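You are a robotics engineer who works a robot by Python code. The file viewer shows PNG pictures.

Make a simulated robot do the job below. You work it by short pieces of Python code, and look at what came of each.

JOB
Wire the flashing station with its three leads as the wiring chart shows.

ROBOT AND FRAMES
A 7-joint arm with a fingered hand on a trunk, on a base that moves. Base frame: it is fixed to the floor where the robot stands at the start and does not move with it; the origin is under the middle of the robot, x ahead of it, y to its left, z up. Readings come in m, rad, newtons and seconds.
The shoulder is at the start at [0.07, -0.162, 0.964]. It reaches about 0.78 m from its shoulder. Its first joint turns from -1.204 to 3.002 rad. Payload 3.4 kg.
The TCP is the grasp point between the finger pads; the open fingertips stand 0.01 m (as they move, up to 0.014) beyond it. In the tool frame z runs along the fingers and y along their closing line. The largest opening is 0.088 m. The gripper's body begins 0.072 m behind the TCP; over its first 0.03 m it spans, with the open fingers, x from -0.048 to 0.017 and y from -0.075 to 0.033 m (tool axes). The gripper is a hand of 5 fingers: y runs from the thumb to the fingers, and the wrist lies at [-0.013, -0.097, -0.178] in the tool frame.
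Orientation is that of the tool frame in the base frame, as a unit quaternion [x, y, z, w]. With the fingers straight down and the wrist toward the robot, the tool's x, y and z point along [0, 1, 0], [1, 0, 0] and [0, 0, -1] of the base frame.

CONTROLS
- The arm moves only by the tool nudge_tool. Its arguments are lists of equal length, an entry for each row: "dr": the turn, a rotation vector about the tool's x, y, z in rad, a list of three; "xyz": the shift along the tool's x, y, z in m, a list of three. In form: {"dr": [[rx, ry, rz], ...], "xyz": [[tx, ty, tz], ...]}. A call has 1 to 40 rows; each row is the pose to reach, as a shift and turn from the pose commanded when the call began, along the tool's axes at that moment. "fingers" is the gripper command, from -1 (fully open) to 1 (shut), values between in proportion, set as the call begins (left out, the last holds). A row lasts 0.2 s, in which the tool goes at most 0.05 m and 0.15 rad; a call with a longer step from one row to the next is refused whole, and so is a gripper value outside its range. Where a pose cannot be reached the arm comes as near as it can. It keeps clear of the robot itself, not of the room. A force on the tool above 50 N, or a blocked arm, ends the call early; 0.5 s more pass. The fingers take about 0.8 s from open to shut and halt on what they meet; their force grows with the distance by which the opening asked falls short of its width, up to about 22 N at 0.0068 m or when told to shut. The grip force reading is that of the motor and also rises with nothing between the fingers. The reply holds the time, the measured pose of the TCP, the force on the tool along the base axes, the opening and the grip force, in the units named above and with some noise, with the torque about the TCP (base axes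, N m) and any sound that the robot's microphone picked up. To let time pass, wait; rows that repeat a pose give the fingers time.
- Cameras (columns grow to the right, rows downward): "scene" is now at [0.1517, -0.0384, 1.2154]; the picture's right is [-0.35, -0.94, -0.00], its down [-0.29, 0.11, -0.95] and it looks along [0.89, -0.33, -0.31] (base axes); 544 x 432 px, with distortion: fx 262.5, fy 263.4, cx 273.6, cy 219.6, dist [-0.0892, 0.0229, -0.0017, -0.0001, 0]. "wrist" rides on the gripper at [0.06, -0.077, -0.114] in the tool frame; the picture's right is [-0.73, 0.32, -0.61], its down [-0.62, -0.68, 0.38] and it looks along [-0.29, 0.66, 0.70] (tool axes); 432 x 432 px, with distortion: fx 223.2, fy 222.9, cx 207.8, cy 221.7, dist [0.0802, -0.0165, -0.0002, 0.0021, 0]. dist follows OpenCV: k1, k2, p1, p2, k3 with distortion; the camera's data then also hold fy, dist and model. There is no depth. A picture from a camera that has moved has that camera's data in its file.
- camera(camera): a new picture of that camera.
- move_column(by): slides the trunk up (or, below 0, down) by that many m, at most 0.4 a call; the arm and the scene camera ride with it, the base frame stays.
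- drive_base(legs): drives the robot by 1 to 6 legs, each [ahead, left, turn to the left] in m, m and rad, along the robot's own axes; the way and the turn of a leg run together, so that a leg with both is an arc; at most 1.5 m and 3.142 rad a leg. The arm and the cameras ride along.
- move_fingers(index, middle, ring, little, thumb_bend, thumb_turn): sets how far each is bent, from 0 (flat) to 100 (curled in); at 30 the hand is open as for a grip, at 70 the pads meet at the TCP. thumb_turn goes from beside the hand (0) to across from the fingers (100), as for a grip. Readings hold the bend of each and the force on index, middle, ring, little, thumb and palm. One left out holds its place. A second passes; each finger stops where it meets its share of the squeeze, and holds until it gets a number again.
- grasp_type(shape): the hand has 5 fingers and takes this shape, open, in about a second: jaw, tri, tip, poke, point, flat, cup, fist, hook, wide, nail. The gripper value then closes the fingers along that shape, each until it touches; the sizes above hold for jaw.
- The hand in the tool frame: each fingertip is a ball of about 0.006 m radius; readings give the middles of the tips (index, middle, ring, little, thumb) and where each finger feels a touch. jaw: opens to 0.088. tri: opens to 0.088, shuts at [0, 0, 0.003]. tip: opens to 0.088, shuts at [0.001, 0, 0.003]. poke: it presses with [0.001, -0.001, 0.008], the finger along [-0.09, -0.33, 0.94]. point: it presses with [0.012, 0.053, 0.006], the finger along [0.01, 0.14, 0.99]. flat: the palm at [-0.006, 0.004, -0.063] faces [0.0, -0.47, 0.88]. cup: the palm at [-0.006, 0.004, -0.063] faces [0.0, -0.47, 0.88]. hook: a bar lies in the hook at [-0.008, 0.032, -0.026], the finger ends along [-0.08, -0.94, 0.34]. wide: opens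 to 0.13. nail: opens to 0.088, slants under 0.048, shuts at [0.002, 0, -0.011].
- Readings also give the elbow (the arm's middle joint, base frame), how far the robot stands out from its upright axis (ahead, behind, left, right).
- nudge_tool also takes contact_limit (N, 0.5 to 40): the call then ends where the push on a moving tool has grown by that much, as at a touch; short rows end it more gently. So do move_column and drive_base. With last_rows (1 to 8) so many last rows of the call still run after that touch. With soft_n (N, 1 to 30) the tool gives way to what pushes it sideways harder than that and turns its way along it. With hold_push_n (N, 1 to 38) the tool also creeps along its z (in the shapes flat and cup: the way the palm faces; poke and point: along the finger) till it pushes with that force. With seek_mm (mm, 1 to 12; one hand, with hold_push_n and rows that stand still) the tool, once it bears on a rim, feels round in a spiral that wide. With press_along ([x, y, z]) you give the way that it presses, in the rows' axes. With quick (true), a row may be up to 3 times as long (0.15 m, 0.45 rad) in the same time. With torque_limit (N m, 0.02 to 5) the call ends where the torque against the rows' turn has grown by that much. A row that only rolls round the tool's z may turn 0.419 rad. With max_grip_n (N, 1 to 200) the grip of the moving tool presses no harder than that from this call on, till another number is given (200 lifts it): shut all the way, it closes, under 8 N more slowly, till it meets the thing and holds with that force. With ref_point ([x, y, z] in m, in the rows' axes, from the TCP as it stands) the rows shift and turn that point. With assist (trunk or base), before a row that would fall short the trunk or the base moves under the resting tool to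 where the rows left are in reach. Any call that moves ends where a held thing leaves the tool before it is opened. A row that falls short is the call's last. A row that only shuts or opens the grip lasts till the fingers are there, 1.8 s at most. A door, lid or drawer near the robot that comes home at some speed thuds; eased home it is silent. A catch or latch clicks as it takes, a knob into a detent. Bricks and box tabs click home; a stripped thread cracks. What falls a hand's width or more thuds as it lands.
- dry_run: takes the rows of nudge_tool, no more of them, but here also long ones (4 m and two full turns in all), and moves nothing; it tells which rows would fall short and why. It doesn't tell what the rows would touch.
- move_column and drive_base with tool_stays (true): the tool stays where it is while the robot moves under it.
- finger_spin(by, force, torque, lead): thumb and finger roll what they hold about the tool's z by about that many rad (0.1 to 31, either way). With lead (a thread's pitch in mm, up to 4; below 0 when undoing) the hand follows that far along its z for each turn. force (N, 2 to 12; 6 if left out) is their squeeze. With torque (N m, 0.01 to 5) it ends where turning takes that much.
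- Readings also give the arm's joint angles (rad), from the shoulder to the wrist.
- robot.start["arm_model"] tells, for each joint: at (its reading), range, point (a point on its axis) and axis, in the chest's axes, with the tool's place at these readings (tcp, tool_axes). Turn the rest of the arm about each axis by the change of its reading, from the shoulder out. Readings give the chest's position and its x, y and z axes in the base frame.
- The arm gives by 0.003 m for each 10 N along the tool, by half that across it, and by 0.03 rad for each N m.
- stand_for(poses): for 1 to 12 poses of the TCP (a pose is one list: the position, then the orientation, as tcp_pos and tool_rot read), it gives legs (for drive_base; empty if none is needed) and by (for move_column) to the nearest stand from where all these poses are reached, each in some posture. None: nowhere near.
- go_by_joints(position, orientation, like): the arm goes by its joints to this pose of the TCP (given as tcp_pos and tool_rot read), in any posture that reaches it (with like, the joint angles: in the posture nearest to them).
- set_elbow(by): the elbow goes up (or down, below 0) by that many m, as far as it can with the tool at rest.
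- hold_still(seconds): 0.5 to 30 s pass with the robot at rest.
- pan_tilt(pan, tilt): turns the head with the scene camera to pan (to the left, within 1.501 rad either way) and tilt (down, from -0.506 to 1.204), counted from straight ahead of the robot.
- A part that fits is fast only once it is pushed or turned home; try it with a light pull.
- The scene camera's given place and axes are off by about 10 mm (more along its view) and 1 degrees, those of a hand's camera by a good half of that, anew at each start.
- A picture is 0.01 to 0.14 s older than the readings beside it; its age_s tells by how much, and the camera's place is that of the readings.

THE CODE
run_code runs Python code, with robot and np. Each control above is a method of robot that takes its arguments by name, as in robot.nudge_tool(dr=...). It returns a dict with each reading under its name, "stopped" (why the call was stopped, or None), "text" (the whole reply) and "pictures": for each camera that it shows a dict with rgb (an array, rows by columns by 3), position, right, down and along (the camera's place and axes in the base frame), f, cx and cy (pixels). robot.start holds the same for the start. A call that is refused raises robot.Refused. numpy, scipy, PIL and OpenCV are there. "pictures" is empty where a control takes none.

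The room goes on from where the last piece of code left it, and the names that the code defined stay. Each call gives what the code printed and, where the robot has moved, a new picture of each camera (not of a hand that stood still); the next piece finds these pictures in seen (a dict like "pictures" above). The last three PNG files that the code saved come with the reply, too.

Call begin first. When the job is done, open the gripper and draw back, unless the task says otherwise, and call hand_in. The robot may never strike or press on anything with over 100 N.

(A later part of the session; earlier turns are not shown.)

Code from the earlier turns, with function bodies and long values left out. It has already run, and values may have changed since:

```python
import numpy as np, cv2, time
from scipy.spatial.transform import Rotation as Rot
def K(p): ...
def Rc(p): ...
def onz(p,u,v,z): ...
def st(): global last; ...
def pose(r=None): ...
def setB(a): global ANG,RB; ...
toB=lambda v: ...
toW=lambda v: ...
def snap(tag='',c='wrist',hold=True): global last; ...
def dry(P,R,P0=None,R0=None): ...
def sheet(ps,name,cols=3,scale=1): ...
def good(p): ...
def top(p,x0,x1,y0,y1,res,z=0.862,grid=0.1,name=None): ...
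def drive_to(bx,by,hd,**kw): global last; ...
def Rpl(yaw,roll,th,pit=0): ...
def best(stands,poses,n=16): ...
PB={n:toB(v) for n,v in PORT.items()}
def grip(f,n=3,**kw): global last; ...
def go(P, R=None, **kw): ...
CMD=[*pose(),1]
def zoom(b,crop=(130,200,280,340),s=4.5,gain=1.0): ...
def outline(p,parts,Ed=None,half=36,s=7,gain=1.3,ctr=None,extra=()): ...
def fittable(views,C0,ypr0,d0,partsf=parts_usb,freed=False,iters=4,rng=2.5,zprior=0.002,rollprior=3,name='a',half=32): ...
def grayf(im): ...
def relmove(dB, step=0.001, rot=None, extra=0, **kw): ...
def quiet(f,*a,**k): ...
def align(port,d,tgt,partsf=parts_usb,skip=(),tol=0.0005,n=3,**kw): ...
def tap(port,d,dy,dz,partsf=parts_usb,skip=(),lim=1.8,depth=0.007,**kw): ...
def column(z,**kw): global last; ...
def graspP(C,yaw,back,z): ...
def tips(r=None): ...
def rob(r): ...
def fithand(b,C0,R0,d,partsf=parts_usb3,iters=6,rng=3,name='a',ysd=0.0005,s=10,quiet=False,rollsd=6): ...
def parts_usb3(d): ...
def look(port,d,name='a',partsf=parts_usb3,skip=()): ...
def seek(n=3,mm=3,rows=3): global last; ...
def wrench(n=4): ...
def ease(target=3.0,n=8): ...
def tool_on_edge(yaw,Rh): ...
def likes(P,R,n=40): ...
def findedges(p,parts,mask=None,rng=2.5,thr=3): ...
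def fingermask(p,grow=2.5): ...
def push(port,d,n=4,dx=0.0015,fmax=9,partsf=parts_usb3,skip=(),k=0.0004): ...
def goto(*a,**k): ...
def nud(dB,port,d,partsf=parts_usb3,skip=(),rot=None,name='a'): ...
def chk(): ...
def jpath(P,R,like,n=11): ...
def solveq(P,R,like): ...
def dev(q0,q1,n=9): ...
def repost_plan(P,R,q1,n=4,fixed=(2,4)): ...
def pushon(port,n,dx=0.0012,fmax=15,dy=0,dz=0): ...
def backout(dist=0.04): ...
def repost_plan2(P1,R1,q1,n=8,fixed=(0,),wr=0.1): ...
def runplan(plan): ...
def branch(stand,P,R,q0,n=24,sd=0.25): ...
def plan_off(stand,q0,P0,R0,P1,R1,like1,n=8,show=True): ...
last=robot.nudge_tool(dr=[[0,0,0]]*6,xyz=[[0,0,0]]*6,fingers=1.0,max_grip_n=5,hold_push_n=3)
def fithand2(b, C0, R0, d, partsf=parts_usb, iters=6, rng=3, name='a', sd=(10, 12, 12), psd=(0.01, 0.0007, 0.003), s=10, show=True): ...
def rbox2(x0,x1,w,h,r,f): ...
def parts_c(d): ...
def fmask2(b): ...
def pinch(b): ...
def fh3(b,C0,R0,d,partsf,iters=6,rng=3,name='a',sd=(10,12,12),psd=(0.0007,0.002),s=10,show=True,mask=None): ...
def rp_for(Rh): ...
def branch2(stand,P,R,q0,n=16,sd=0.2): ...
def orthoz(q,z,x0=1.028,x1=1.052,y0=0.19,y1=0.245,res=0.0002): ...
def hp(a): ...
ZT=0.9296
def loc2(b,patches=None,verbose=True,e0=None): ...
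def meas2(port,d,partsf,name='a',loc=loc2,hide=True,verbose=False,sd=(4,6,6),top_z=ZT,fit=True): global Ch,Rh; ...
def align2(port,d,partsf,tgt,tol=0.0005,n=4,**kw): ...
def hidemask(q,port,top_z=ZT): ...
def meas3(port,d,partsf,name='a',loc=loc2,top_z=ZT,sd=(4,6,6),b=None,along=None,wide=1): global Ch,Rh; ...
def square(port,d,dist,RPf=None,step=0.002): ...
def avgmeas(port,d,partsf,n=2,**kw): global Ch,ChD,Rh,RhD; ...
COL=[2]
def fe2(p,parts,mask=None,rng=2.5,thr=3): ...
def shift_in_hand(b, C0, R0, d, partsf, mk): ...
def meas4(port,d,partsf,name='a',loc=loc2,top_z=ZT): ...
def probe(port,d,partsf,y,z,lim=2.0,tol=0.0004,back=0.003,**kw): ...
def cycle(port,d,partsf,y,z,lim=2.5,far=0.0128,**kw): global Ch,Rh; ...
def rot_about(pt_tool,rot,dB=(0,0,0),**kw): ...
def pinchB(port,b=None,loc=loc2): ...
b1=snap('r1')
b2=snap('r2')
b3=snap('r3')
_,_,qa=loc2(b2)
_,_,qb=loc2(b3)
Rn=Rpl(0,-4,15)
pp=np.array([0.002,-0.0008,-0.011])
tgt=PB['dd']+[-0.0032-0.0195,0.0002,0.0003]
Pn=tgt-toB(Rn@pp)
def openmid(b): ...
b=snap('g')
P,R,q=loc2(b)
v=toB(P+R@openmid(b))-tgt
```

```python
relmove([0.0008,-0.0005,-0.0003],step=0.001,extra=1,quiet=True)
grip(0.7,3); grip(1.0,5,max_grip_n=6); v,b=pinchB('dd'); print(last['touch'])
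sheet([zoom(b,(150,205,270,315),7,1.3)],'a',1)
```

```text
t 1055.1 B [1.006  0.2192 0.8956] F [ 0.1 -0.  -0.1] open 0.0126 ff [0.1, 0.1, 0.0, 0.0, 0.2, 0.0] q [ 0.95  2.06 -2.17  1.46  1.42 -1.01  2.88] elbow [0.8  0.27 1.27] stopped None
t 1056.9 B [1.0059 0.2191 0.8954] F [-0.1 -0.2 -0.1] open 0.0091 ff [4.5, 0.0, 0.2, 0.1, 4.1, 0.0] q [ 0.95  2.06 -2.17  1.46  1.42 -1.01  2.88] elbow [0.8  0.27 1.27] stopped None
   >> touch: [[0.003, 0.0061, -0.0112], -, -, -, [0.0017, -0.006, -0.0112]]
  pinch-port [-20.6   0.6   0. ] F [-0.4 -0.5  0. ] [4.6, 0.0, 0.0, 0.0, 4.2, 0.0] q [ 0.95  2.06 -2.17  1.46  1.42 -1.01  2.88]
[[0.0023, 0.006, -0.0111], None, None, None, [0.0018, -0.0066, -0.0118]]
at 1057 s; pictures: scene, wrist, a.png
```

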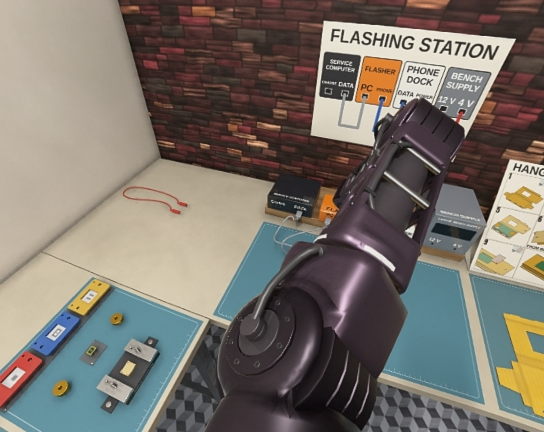

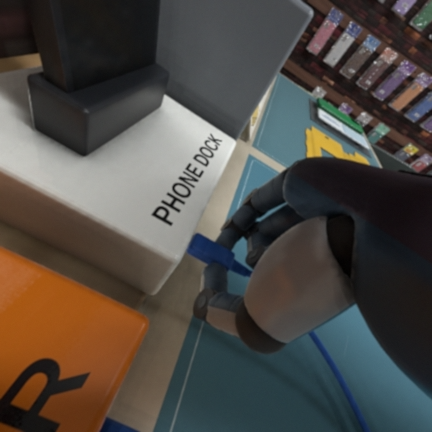

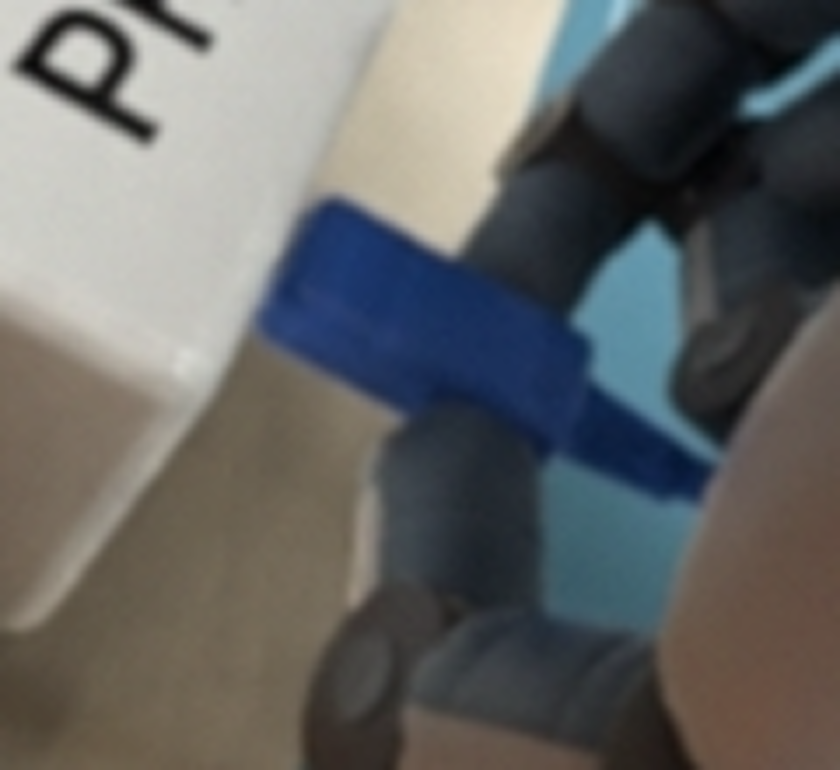

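```python
def pushsteps(port,n,dx=0.001,fmax=14,loc=loc2,crop=(160,215,260,305),tgt=(0,0),gain=0.3):
    ims=[]; heard=False; d=np.zeros(2)
    for k in range(n):
        r=goto(CMD[0]+toW([dx,d[0],d[1]]),CMD[1],step=0.0005,extra=1,quiet=True); v,b=pinchB(port,loc=loc); ims.append(zoom(b,crop,5,1.3))
        F=toB(last['mean force']); heard='heard' in r['text']+b['r']['text']
        d=np.clip(gain*(np.array(tgt)-v[1:]),-0.0005,0.0005)
        if heard: print('HEARD',[l for l in (r['text']+'\n'+b['r']['text']).split('\n') if 'heard' in l])
        if heard or -F[0]>fmax or max(abs(F[1]),abs(F[2]))>4 or np.abs(v[1:]-tgt).max()>0.0035: break
    sheet(ims[-6:],'a',3); return heard
grip(1.0,2,max_grip_n=12); pushsteps('dd',2)
grip(1.0,2,max_grip_n=19); pushsteps('dd',5)
```

```text
t 1058.2 B [1.0058 0.2189 0.8955] F [-0.4 -0.4 -0.1] open 0.0074 ff [10.4, 0.0, 0.1, 0.0, 9.7, 0.0] q [ 0.95  2.06 -2.17  1.46  1.43 -1.01  2.88] elbow [0.8  0.27 1.27] stopped None
   >> touch: [[0.003, 0.0061, -0.0113], -, -, -, [0.003, -0.0067, -0.0121]]
  pinch-port [-19.8   0.1   0.7] F [-2.2 -0.8  0.2] [10.5, 0.0, 0.0, 0.0, 9.8, 0.0] q [ 0.96  2.06 -2.17  1.46  1.43 -1.01  2.88]
  pinch-port [-19.8   0.7   0.8] F [-2.8 -1.1 -0.2] [10.8, 0.0, 0.0, 0.1, 9.4, 0.0] q [ 0.96  2.06 -2.17  1.46  1.43 -1.01  2.88]
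t 1061.5 B [1.0058 0.2211 0.8956] F [-2.8 -1.4 -0.1] open 0.0079 ff [15.9, 0.0, 0.1, 0.1, 14.9, 0.0] q [ 0.96  2.06 -2.17  1.46  1.43 -1.01  2.88] elbow [0.8  0.27 1.27] stopped None
   >> touch: [[0.0022, 0.0064, -0.0101], -, -, -, [0.0016, -0.0057, -0.0114]]
  pinch-port [-19.2   0.8   0.5] F [-6.1 -0.5 -0.2] [16.9, 0.0, 0.0, 0.0, 15.9, 0.1] q [ 0.96  2.05 -2.17  1.45  1.43 -1.01  2.87]
  pinch-port [-18.9  -0.1   0.6] F [-6.7 -0.5  0. ] [16.9, 0.1, 0.0, 0.0, 16.2, 0.0] q [ 0.96  2.05 -2.18  1.44  1.43 -1.01  2.87]
  pinch-port [-18.3   0.1   0.3] F [-8.7 -1.1  0.3] [17.2, 0.0, 0.0, 0.0, 16.0, 0.1] q [ 0.96  2.05 -2.18  1.44  1.44 -1.01  2.86]
  pinch-port [-18.    0.9   0.9] F [-9.  -1.2 -0.2] [17.4, 0.0, 0.1, 0.0, 16.4, 0.1] q [ 0.96  2.05 -2.18  1.44  1.44 -1.    2.86]
   >> heard: snap
  pinch-port [-16.6   0.3   0.8] F [-9.3 -1.   0.1] [17.3, 0.1, 0.1, 0.0, 16.4, 0.1] q [ 0.96  2.04 -2.18  1.43  1.44 -1.    2.85]
HEARD ['heard: snap']
at 1069 s; pictures: scene, wrist, a.png
```

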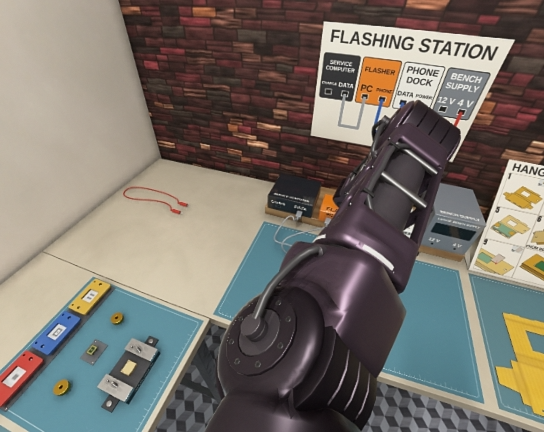

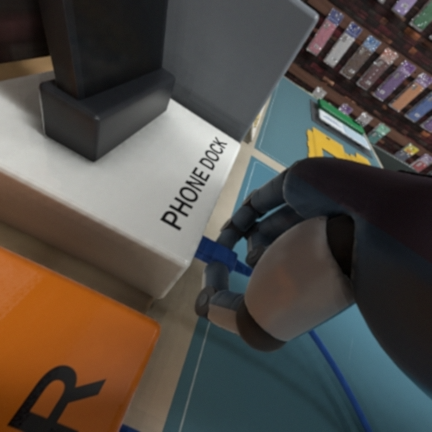

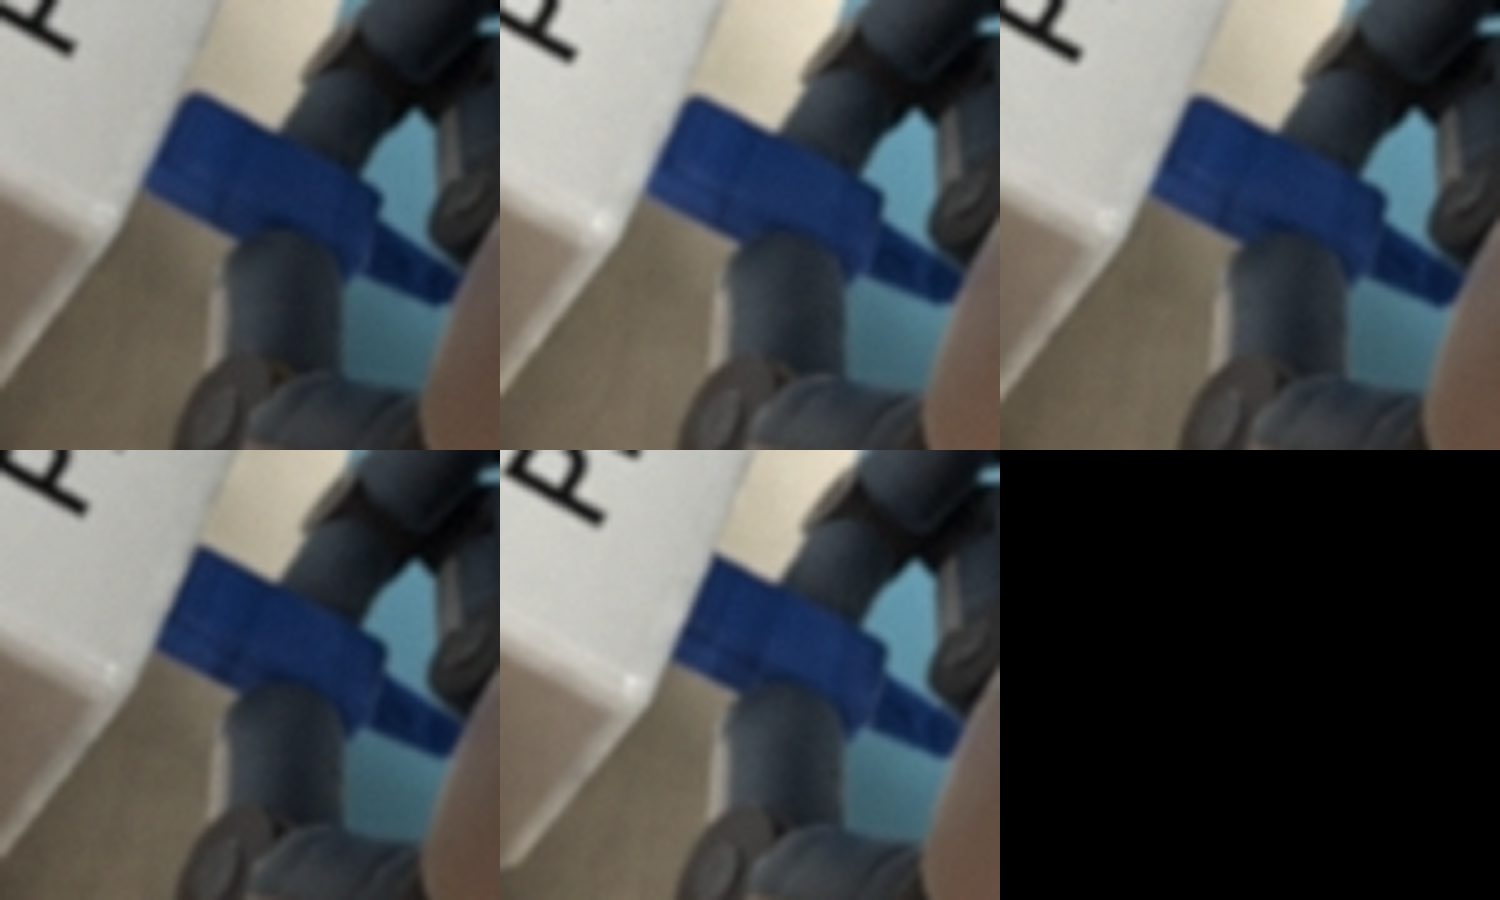

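```python
pushsteps('dd',4,dx=0.0009,fmax=12.5)
ease(3); grip(1.0,2,max_grip_n=10); ease(0.5); pinchB('dd')
for k in range(3):
    relmove([-0.0006,0,0],step=0.0005,extra=1,quiet=True); v,b=pinchB('dd')
    if toB(last['mean force'])[0]>2: break
ease(1.5)
grip(0.45,5,max_grip_n=200)
relmove([-0.003,0,0.028],step=0.004,contact_limit=2,extra=1)
relmove([-0.026,0,0.005],step=0.008,contact_limit=3,extra=1)
b3=snap('r3'); _,_,qb=loc2(b3); print('cam',toB(qb['position']))
im=top(qb,0.99,1.04,0.195,0.245,0.00007,z=0.9066+0.0037,grid=None)
for X in (1.0268,1.0268-0.0247): im[int(round((1.04-X)/0.00007)),::6]=(255,255,0)
sheet([outline(qb,[],None,half=51,s=7,ctr=toW(PB['dd']+[-0.015,0,0])),im],'a',2)
```

```text
pinch-port [-15.9   0.2   0.5] F [-11.8  -0.2  -0. ] [17.1, 0.0, 0.1, 0.0, 16.7, 0.0] q [ 0.96  2.04 -2.18  1.42  1.45 -1.    2.85]
  pinch-port [-15.8   0.1   0.1] F [-13.1  -0.6  -0.2] [17.0, 0.1, 0.0, 0.0, 16.9, 0.0] q [ 0.97  2.04 -2.19  1.42  1.45 -1.    2.84]
t 1076.2 B [1.0082 0.2197 0.8933] F [-2.3  0.6  0.4] open 0.0078 ff [16.8, 0.1, 0.0, 0.0, 17.4, 0.0] q [ 0.96  2.05 -2.18  1.44  1.44 -1.    2.87] elbow [0.8  0.27 1.27] stopped None
   >> touch: [[0.0032, 0.0058, -0.0104], -, -, -, [0.0028, -0.0069, -0.01]]
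t 1077.1 B [1.0083 0.2204 0.8935] F [-3.5 -0.4  0.2] open 0.0072 ff [12.2, 0.0, 0.0, 0.0, 12.1, 0.0] q [ 0.96  2.05 -2.18  1.44  1.44 -1.    2.87] elbow [0.8  0.27 1.27] stopped None
   >> touch: [[0.003, 0.0065, -0.0109], -, -, -, [0.003, -0.0075, -0.0105]]
t 1079.7 B [1.0081 0.2207 0.8936] F [-0.7  0.5  0.2] open 0.0076 ff [9.2, 0.0, 0.0, 0.0, 9.6, 0.0] q [ 0.96  2.05 -2.18  1.44  1.44 -1.    2.87] elbow [0.8  0.27 1.27] stopped None
   >> touch: [[0.0025, 0.0063, -0.0108], -, -, -, [0.0032, -0.0067, -0.0107]]
  pinch-port [-17.1   0.7  -1.9] F [-0.4  0.7  0.3] [9.2, 0.0, 0.0, 0.0, 9.6, 0.0] q [ 0.96  2.05 -2.18  1.44  1.44 -1.    2.87]
  pinch-port [-17.5   1.3  -1.5] F [ 2.8 -1.1  0.3] [9.8, 0.0, 0.0, 0.0, 9.0, 0.1] q [ 0.95  2.05 -2.17  1.45  1.43 -1.    2.87]
t 1085.6 B [1.0094 0.2202 0.8952] F [-1.2 -0.  -0.3] open 0.0077 ff [9.9, 0.1, 0.0, 0.0, 10.0, 0.0] q [ 0.96  2.05 -2.18  1.44  1.44 -1.    2.86] elbow [0.8  0.27 1.27] stopped None
   >> touch: [[0.0032, 0.0057, -0.0114], -, -, -, [0.0017, -0.0067, -0.012]]
t 1087.4 B [1.0097 0.2203 0.8951] F [-0.2 -0.1 -0. ] open 0.0254 ff [0.1, 0.0, 0.1, 0.1, 0.0, 0.0] q [ 0.96  2.05 -2.18  1.44  1.44 -1.    2.86] elbow [0.8  0.27 1.27] stopped None
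t 1089.4 B [1.0057 0.2201 0.9224] F [ 0.1 -0.6  0.4] open 0.0254 ff [0.0, 0.1, 0.1, 0.1, 0.0, 0.0] q [ 0.9   2.12 -2.07  1.51  1.43 -1.06  2.84] elbow [0.79 0.26 1.29] stopped None
t 1091.0 B [0.9806 0.2199 0.9285] F [0.2 0.6 0.1] open 0.0254 ff [0.0, 0.0, 0.0, 0.1, 0.0, 0.1] q [ 0.86  2.18 -2.04  1.65  1.38 -1.07  2.94] elbow [0.78 0.25 1.3 ] stopped None
top feat 6 [0.99 0.99 0.99 0.99 0.99 0.98] shift B [ 0.7  0.2 -0.9] left [-0.1 -0.2  0.1  0.  -0.   0.   0.1  0.  -0.   0.  -0.1  0.1]
cam [1.0102 0.2977 1.0359]
at 1092 s; pictures: scene, wrist, a.png
```

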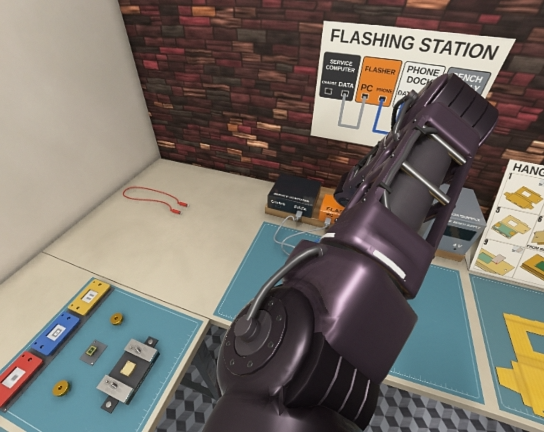

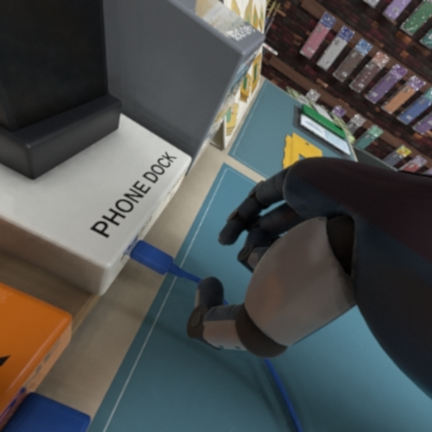

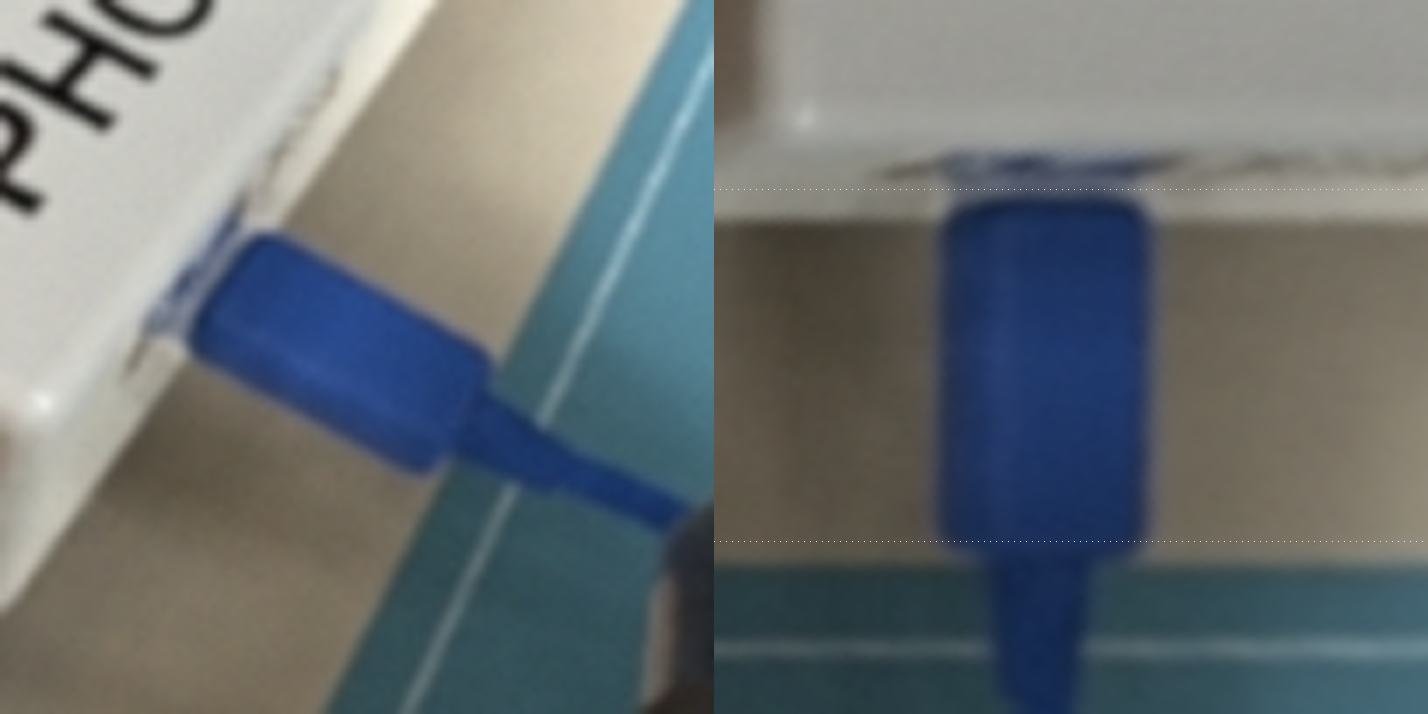

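```python
relmove([-0.04,0,0.05],step=0.015,rot=[0,8,0])
bA=snap('sv1'); 
q=good(bA)
print(last['joint angles'])
Pv=np.array([0.86,0.22,1.08]); Rv=Rpl(20,25,10)
L=likes(Pv,Rv,80)
sheet([zoom(bA,(0,0,432,432),2,1.0)],'a',1)
```

```text
t 1093.0 B [0.9411 0.2189 0.9775] F [-0.6 -1.   0.6] open 0.0254 ff [0.0, 0.0, 0.0, 0.1, 0.0, 0.0] q [ 0.72  2.33 -1.88  1.8   1.53 -1.14  2.76] elbow [0.77 0.24 1.35] stopped None
[0.717, 2.325, -1.878, 1.799, 1.534, -1.143, 2.765]
0.41 [ 2.53  0.89  0.9   2.09 -1.77 -1.01 -0.22] elbow [0.75 0.46 1.37]
0.3 [-0.56  2.27 -2.25  2.09 -1.79 -0.96 -0.21] elbow [0.75 0.45 1.38]
0.09 [-0.67  2.22 -2.23  2.09  1.4   1.06  2.91] elbow [0.76 0.46 1.36]
at 1094 s; pictures: scene, wrist, a.png
```

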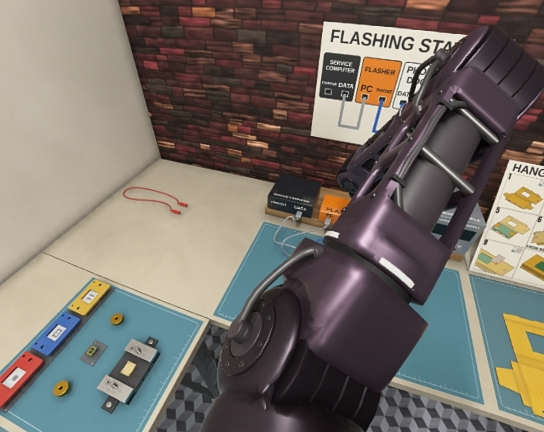

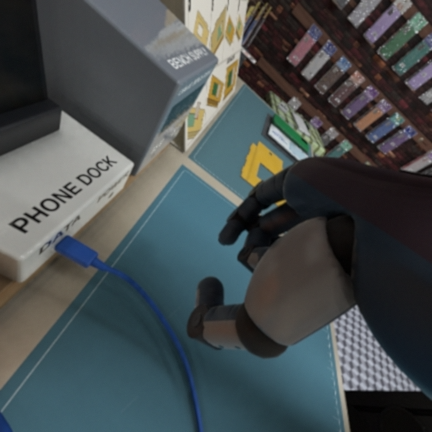

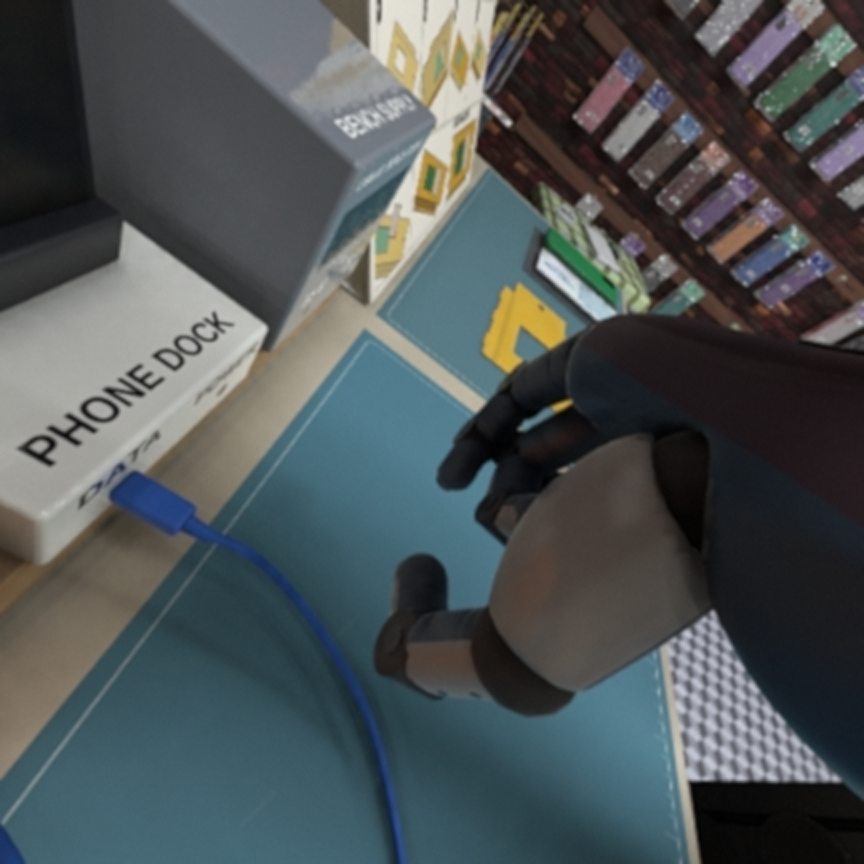

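```python
def hitX(q,u,v,X):
    xy=cv2.undistortPoints(np.array([[[u,v]]],float),K(q),np.array(q['dist'],float))[0,0]; d=toB(Rc(q)@np.r_[xy,1]); o=toB(q['position']); return o+d*(X-o[0])/d[0]
def hitZ(q,u,v,Z): return toB(onz(q,u,v,Z))
def hitY(q,u,v,Y):
    xy=cv2.undistortPoints(np.array([[[u,v]]],float),K(q),np.array(q['dist'],float))[0,0]; d=toB(Rc(q)@np.r_[xy,1]); o=toB(q['position']); return o+d*(Y-o[1])/d[1]
_,_,qA=loc2(bA)
print('cam',toB(qA['position']))
print('supply top front left',hitX(qA,177,85,1.0268),'right',hitX(qA,217,58,1.0268),'bottom',hitX(qA,136,175,1.0268))
print('cradle front bottom right',hitZ(qA,60,130,ZT),'cradle top right',hitY(qA,60,113,0.152),'phone edge',hitY(qA,46,98,0.155),hitY(qA,37,2,0.155))
poses=[(np.array([0.933,0.85,0.857]),Rpl(90,ro,th)) for th,ro in ((0,0),(10,0),(20,0),(10,-10))]+[(np.array([0.933,0.85,0.92]),Rpl(90,0,10))]
stands=[(0.36,0.27,h,cz) for h in (95,110,125) for cz in (1.05,1.12,1.2)]
M,Q=best(stands,poses,32)
for s,m,q in zip(stands,M,Q): print(s,np.round(m,2),np.round(q[1],2))
```

```text
top feat 5 [0.99 0.99 0.99 0.99 0.98] shift B [ 0.   0.4 -0.4] left [-0.  -0.1 -0.1 -0.   0.1  0.   0.   0.1 -0.   0.1]
cam [0.9844 0.2975 1.0806]
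supply top front left [1.0268 0.1123 1.0033] right [1.0268 0.0002 1.0071] bottom [1.0268 0.104  0.8915]
cradle front bottom right [1.0822 0.1516 0.9296] cradle top right [1.0833 0.152  0.945 ] phone edge [1.0917 0.155  0.9516] [1.0988 0.155  1.004 ]
(0.36, 0.27, 95, 1.05) [-1.    0.33  0.58  0.24  0.18] [ 1.46  0.4   1.41  0.68 -1.61 -1.    0.72]
(0.36, 0.27, 95, 1.12) [-1.    0.22  0.52  0.35  0.33] [ 1.47  0.94 -1.92  0.57 -1.9   1.02 -1.56]
(0.36, 0.27, 95, 1.2) [-1.   -1.    0.24 -0.07  0.15] [ 1.24  0.83 -1.9   0.36 -1.8   0.85 -1.56]
(0.36, 0.27, 110, 1.05) [0.13 0.5  0.63 0.43 0.46] [ 1.67  0.67  1.81  0.85 -2.02 -0.75  0.58]
(0.36, 0.27, 110, 1.12) [-0.15  0.41  0.52  0.57  0.32] [ 1.23  0.67  1.54  0.76 -1.42 -0.9   0.61]
(0.36, 0.27, 110, 1.2) [-1.    0.08  0.4   0.3   0.37] [ 0.97  0.78  1.46  0.43 -1.28 -0.83  0.91]
(0.36, 0.27, 125, 1.05) [0.12 0.47 0.67 0.65 0.45] [ 2.38  1.13  2.01  0.82 -0.08  0.55 -2.12]
(0.36, 0.27, 125, 1.12) [-1.    0.38  0.59  0.56  0.46] [ 1.26  1.67 -1.89  0.73 -1.75  0.87 -1.58]
(0.36, 0.27, 125, 1.2) [-1.   -0.02  0.35  0.29  0.34] [ 0.08  1.29 -0.24  0.33 -2.12  0.83 -1.78]
at 1094 s; pictures: none, as the robot has not moved
```

```python
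relmove([-0.03,0.02,0.02],step=0.015)
drive_to(0.354,0.262,112); CMD[:]=[*pose(),1]
bB=snap('sv2')
Pa=np.array([0.92,0.80,0.96]); Rg=Rpl(90,0,15)
m,q,e=branch2((0.354,0.262,112,1.13),np.array([0.933,0.85,0.857]),Rg,[1.3,1.4,-1.9,0.8,1.4,-0.9,1.5],32,0.3); print(m,q,e)
m,q,e=branch2((0.354,0.262,112,1.13),np.array([0.933,0.85,0.857]),Rg,[1.3,1.4,-1.9,0.8,-1.8,0.9,-1.5],32,0.3); print(m,q,e)
L=likes(Pa,Rg,80)
top(good(bB),0.62,1.05,0.0,0.6,0.0007,name='a');
```

```text
t 1094.5 B [0.9106 0.2398 0.9977] F [0.4 0.5 0.4] open 0.0254 ff [0.0, 0.1, 0.0, 0.0, 0.1, 0.0] q [ 0.59  2.38 -1.77  1.96  1.57 -1.14  2.86] elbow [0.75 0.26 1.38] stopped None
t 1095.7 B [0.8954 0.3961 0.997 ] F [-0.2  0.2 -0.2] open 0.0254 ff [0.0, 0.0, 0.0, 0.0, 0.0, 0.0] q [ 0.59  2.38 -1.77  1.96  1.57 -1.14  2.86] elbow [0.74 0.37 1.38] stopped None
base [  0.354   0.265 111.843] [0.261, 0.261, 0.261, 0.623] [0.4382, -0.0585, 1.2128]
0.4037458904393838 [ 1.3155  1.4157 -1.7923  0.7537  1.2    -0.8887  1.688 ] [0.7295 0.5654 1.1054]
0.40261029504769963 [ 1.3261  1.4147 -1.8071  0.7526 -1.9373  0.887  -1.4533] [0.7293 0.5657 1.1057]
0.7 [-0.32  1.87 -0.59  1.21 -1.78  0.69 -1.08] elbow [0.74 0.54 1.28]
0.66 [-0.2   1.82 -0.61  1.21  1.29 -0.76  2.04] elbow [0.75 0.53 1.27]
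0.58 [ 1.67  0.65  1.98  1.21 -1.6  -0.49  0.08] elbow [0.59 0.68 1.23]
0.49 [ 0.37  1.7  -0.93  1.21 -2.02  0.93 -1.19] elbow [0.76 0.51 1.24]
0.41 [ 0.95  1.67 -1.38  1.21 -2.1   1.   -1.24] elbow [0.77 0.5  1.22]
at 1096 s; pictures: scene, wrist, a.png
```

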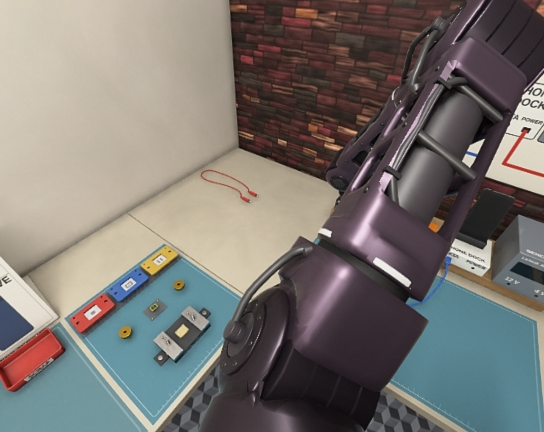

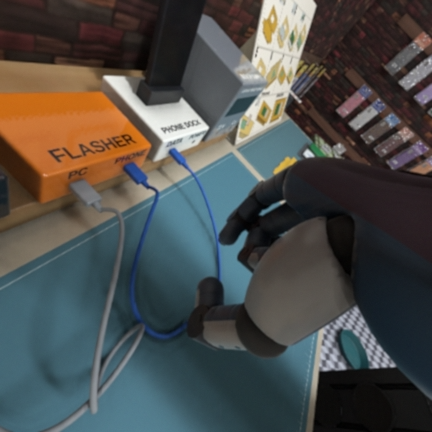

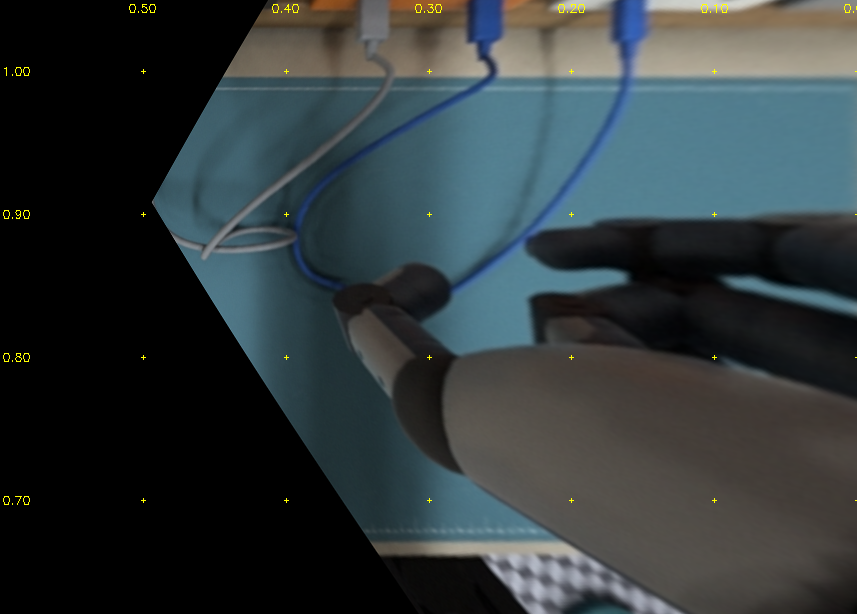

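```python
go(np.array([0.88,0.55,1.0]),Rpl(50,0,12),step=0.03,astep=0.1)
go(Pa,Rg,step=0.03,astep=0.1)
column(1.14,tool_stays=True); CMD[:]=[*pose(),1]
w1=snap('R1')
go(np.array([0.945,0.80,0.905]),Rpl(90,10,15),step=0.015,extra=1)
w2=snap('R2')
sheet([zoom(x,(0,0,432,432),2,1.0) for x in (w1,w2)],'a',2)
top(good(w2),0.91,1.0,0.79,0.89,0.0001,z=0.865,grid=0.02,name='b');
```

```text
t 1098.0 B [0.8807 0.5483 1.0023] F [ 0.3  0.4 -0.8] open 0.0254 ff [0.0, 0.0, 0.0, 0.0, 0.0, 0.0] q [ 0.52  2.28 -1.44  2.04  1.27 -1.11  2.8 ] elbow [0.74 0.4  1.37] stopped None
t 1100.3 B [0.9189 0.8005 0.959 ] F [ 0.8 -0.2  0. ] open 0.0254 ff [0.0, 0.0, 0.1, 0.0, 0.0, 0.0] q [ 0.49  1.7  -1.02  1.23  1.1  -0.95  1.95] elbow [0.76 0.51 1.23] stopped None
t 1102.0 B [0.919  0.8001 0.9593] F [-0.5  0.5  0. ] open 0.0254 ff [0.0, 0.0, 0.0, 0.0, 0.0, 0.0] q [ 0.57  1.79 -0.93  1.28  1.15 -1.1   1.83] elbow [0.77 0.5  1.19] stopped None
chest 1.1436
t 1104.8 B [0.9454 0.8008 0.9053] F [-0.  -0.6  0. ] open 0.0254 ff [0.0, 0.0, 0.1, 0.0, 0.0, 0.0] q [ 0.59  1.66 -1.01  0.95  1.42 -0.94  1.54] elbow [0.76 0.51 1.16] stopped None
at 1105 s; pictures: scene, wrist, a.png, b.png
```

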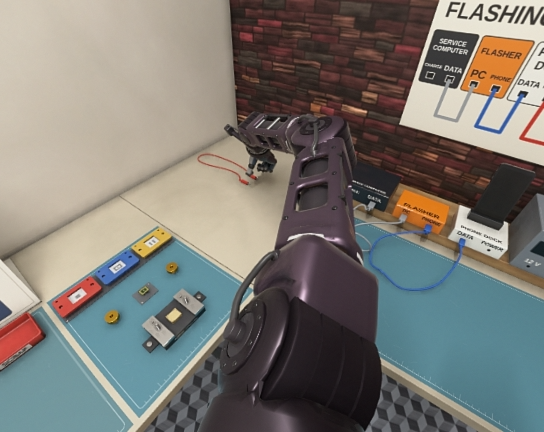

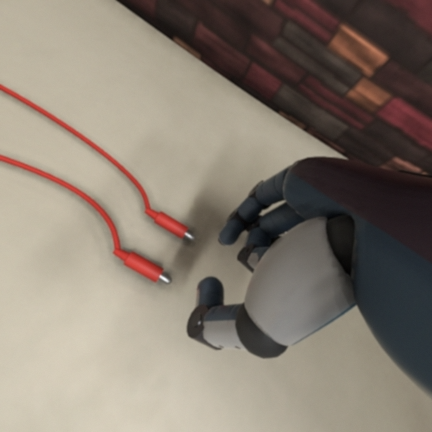

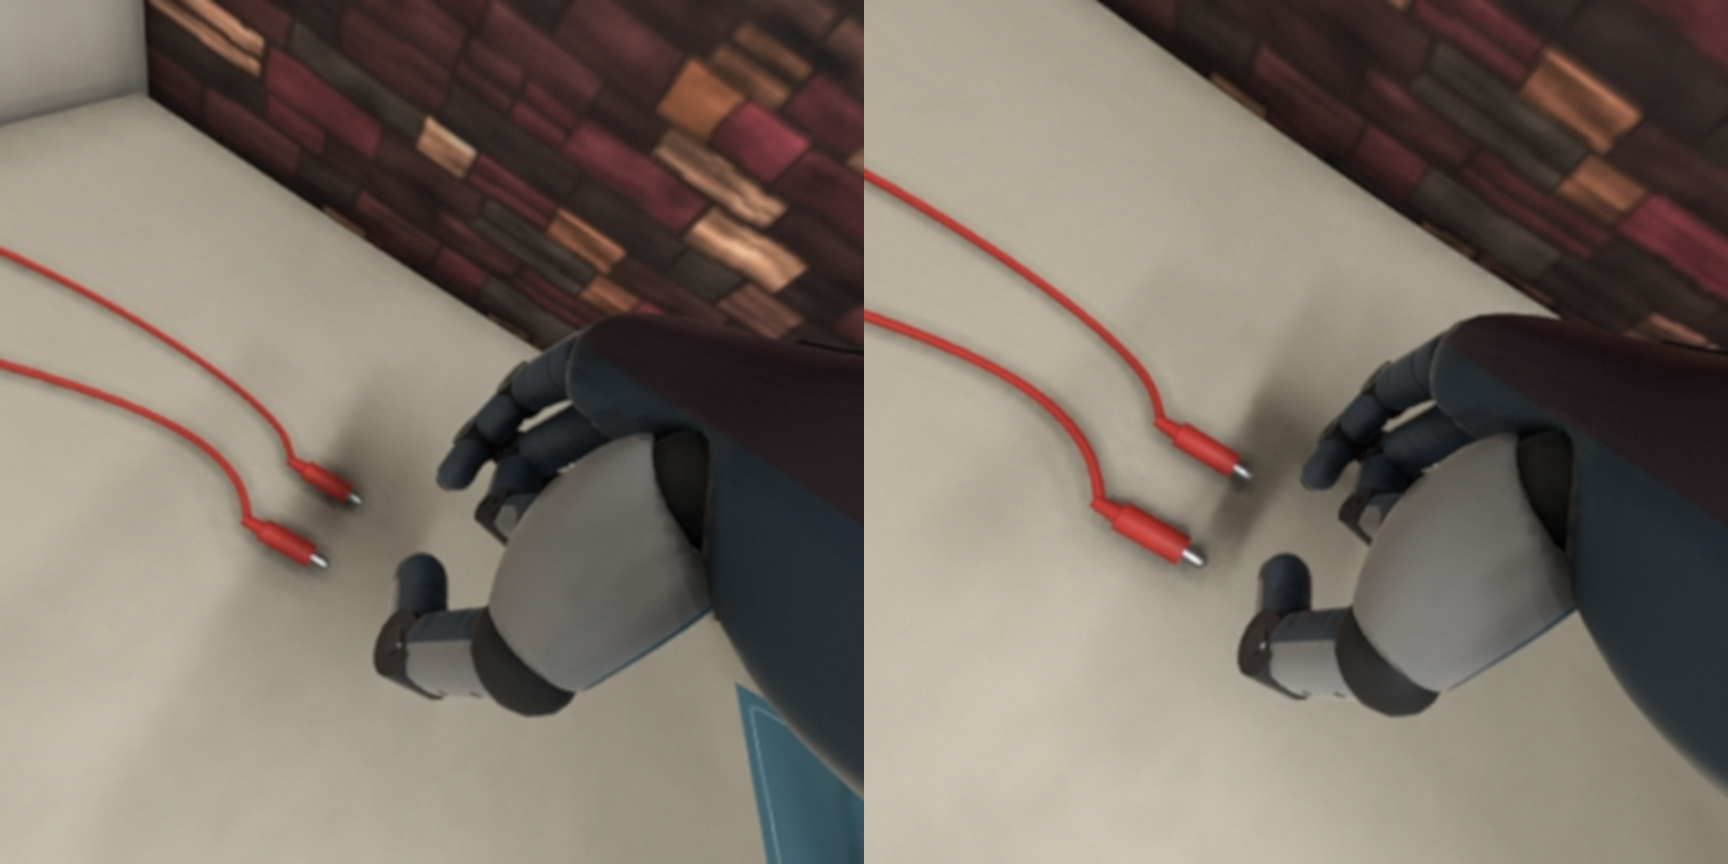

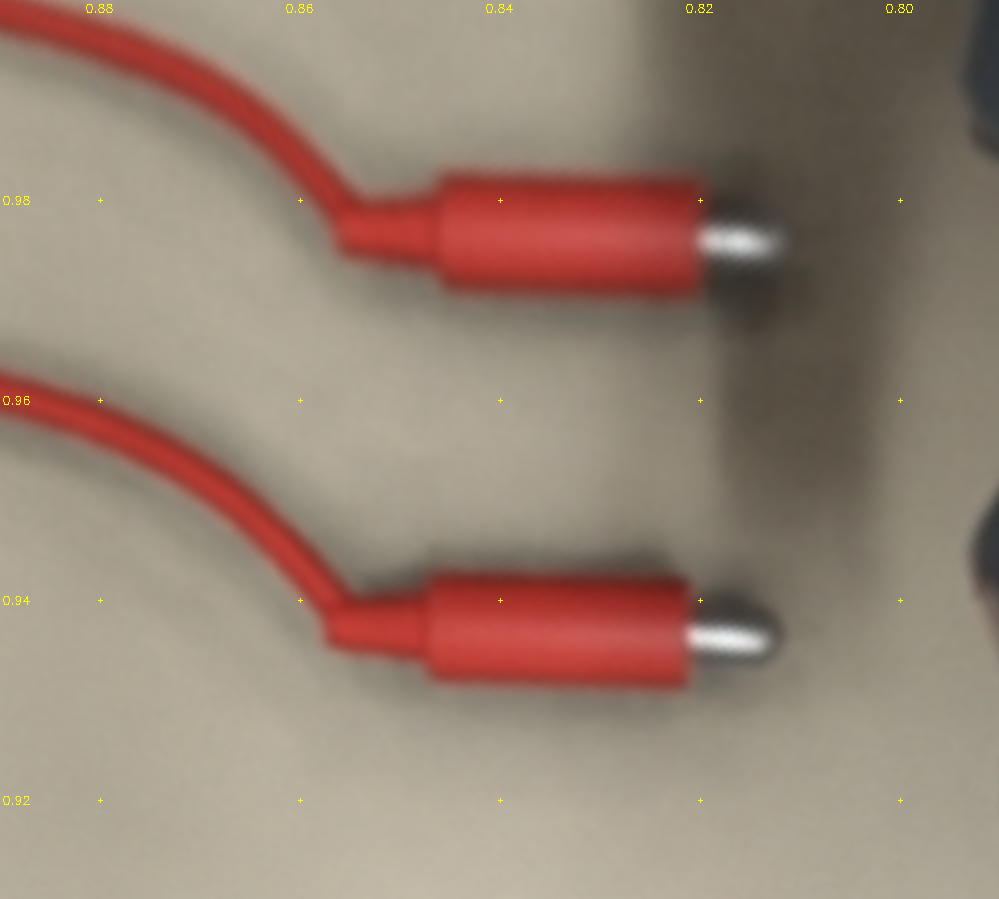

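```python
def cyl2(prof,n=20):
    a=np.linspace(0,2*np.pi,n,endpoint=False)
    return np.concatenate([np.c_[np.full(n,x),r*np.cos(a),r*np.sin(a)] for x,r in prof])
def parts_b(d):
    L,r,rt,Lt,Lb,rb0,rb1=d
    tip=[(-0.001,rt)]+[(Lt-rt+rt*np.sin(a),rt*np.cos(a)) for a in np.radians([0,25,50,70,85])]
    return [cyl2([(-L,r-0.0003),(-L+0.0003,r),(-0.0003,r),(0,r-0.0003)]),cyl2(tip,14),cyl2([(-L-Lb,rb1),(-L+0.0005,rb0)],14)]
DB0=np.array([26,4.7,2.75,9.5,10,3.0,2.2])/1000
COL[0]=0
_findedges_old=findedges
def findedges(p,parts,mask=None,rng=2.5,thr=3):
    if USE2[0]: return fe2(p,parts,mask,rng,thr)
    return _findedges_old(p,parts,mask,rng,thr)
USE2=[True]
C,ypr,DB=fittable([w1,w2],np.array([0.9366,0.8212,0.8647]),(-91,0,0),DB0,partsf=parts_b,rng=3,rollprior=0.01,zprior=0.0003,freed=True,half=42,iters=5)
```

```text
C [0.937  0.8319 0.8647] ypr [-92.749   -0.3724  -0.    ] dims [25.9696  5.2793  1.7148  9.5167  9.9957  2.75    2.1189] off [ 0.1 -0.3 -0.1  0.2]
at 1105 s; pictures: a.png
```

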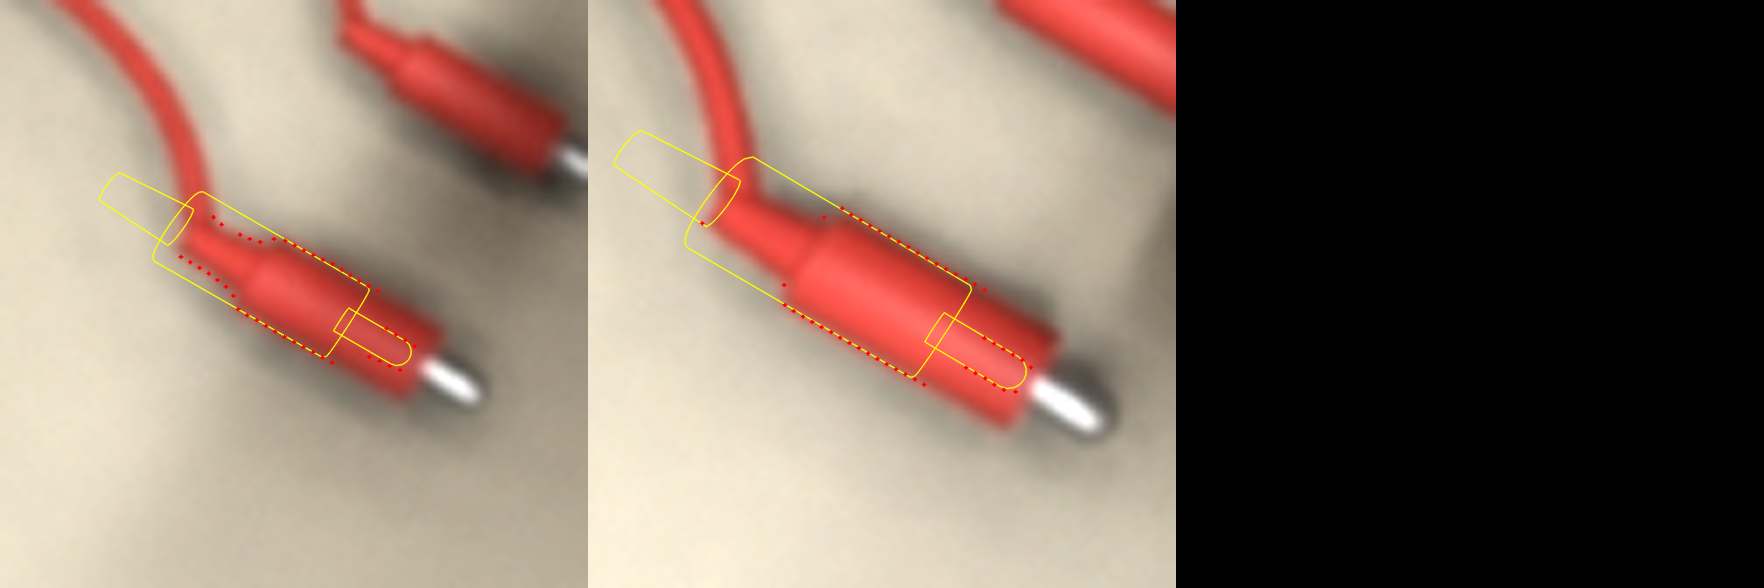

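```python
import inspect,time
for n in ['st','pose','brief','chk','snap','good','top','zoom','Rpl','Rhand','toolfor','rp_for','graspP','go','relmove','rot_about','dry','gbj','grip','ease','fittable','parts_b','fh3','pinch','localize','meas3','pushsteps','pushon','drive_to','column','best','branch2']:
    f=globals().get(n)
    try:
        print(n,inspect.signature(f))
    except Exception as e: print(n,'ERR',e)
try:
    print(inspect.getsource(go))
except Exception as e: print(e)
st()
```

```text
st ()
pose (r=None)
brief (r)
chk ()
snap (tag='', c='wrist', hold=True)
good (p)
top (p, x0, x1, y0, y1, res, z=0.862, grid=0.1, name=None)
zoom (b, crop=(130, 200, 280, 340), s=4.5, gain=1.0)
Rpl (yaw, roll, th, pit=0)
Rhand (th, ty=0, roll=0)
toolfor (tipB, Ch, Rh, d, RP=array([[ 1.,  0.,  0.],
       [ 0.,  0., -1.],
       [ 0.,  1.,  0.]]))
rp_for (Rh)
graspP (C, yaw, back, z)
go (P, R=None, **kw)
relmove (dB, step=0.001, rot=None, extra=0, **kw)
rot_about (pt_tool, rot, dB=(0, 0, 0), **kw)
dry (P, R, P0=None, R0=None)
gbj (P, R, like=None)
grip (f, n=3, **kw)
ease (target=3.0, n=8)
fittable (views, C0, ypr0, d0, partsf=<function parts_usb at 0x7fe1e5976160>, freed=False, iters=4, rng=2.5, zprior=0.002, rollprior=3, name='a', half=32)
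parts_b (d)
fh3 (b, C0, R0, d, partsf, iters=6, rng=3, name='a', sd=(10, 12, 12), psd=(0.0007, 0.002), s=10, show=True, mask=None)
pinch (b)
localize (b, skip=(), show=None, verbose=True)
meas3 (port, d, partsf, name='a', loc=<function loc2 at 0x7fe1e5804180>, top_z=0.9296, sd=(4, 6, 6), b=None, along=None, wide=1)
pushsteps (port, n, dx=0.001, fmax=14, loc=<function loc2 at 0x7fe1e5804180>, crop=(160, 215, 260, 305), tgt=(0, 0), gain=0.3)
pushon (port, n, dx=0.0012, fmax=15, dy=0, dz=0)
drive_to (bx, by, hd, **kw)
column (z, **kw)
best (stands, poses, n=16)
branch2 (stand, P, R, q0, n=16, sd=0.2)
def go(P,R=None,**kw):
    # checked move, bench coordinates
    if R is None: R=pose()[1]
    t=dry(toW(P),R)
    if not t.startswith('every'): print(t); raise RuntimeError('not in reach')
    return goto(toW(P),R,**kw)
at 1106 s; pictures: scene, wrist
```

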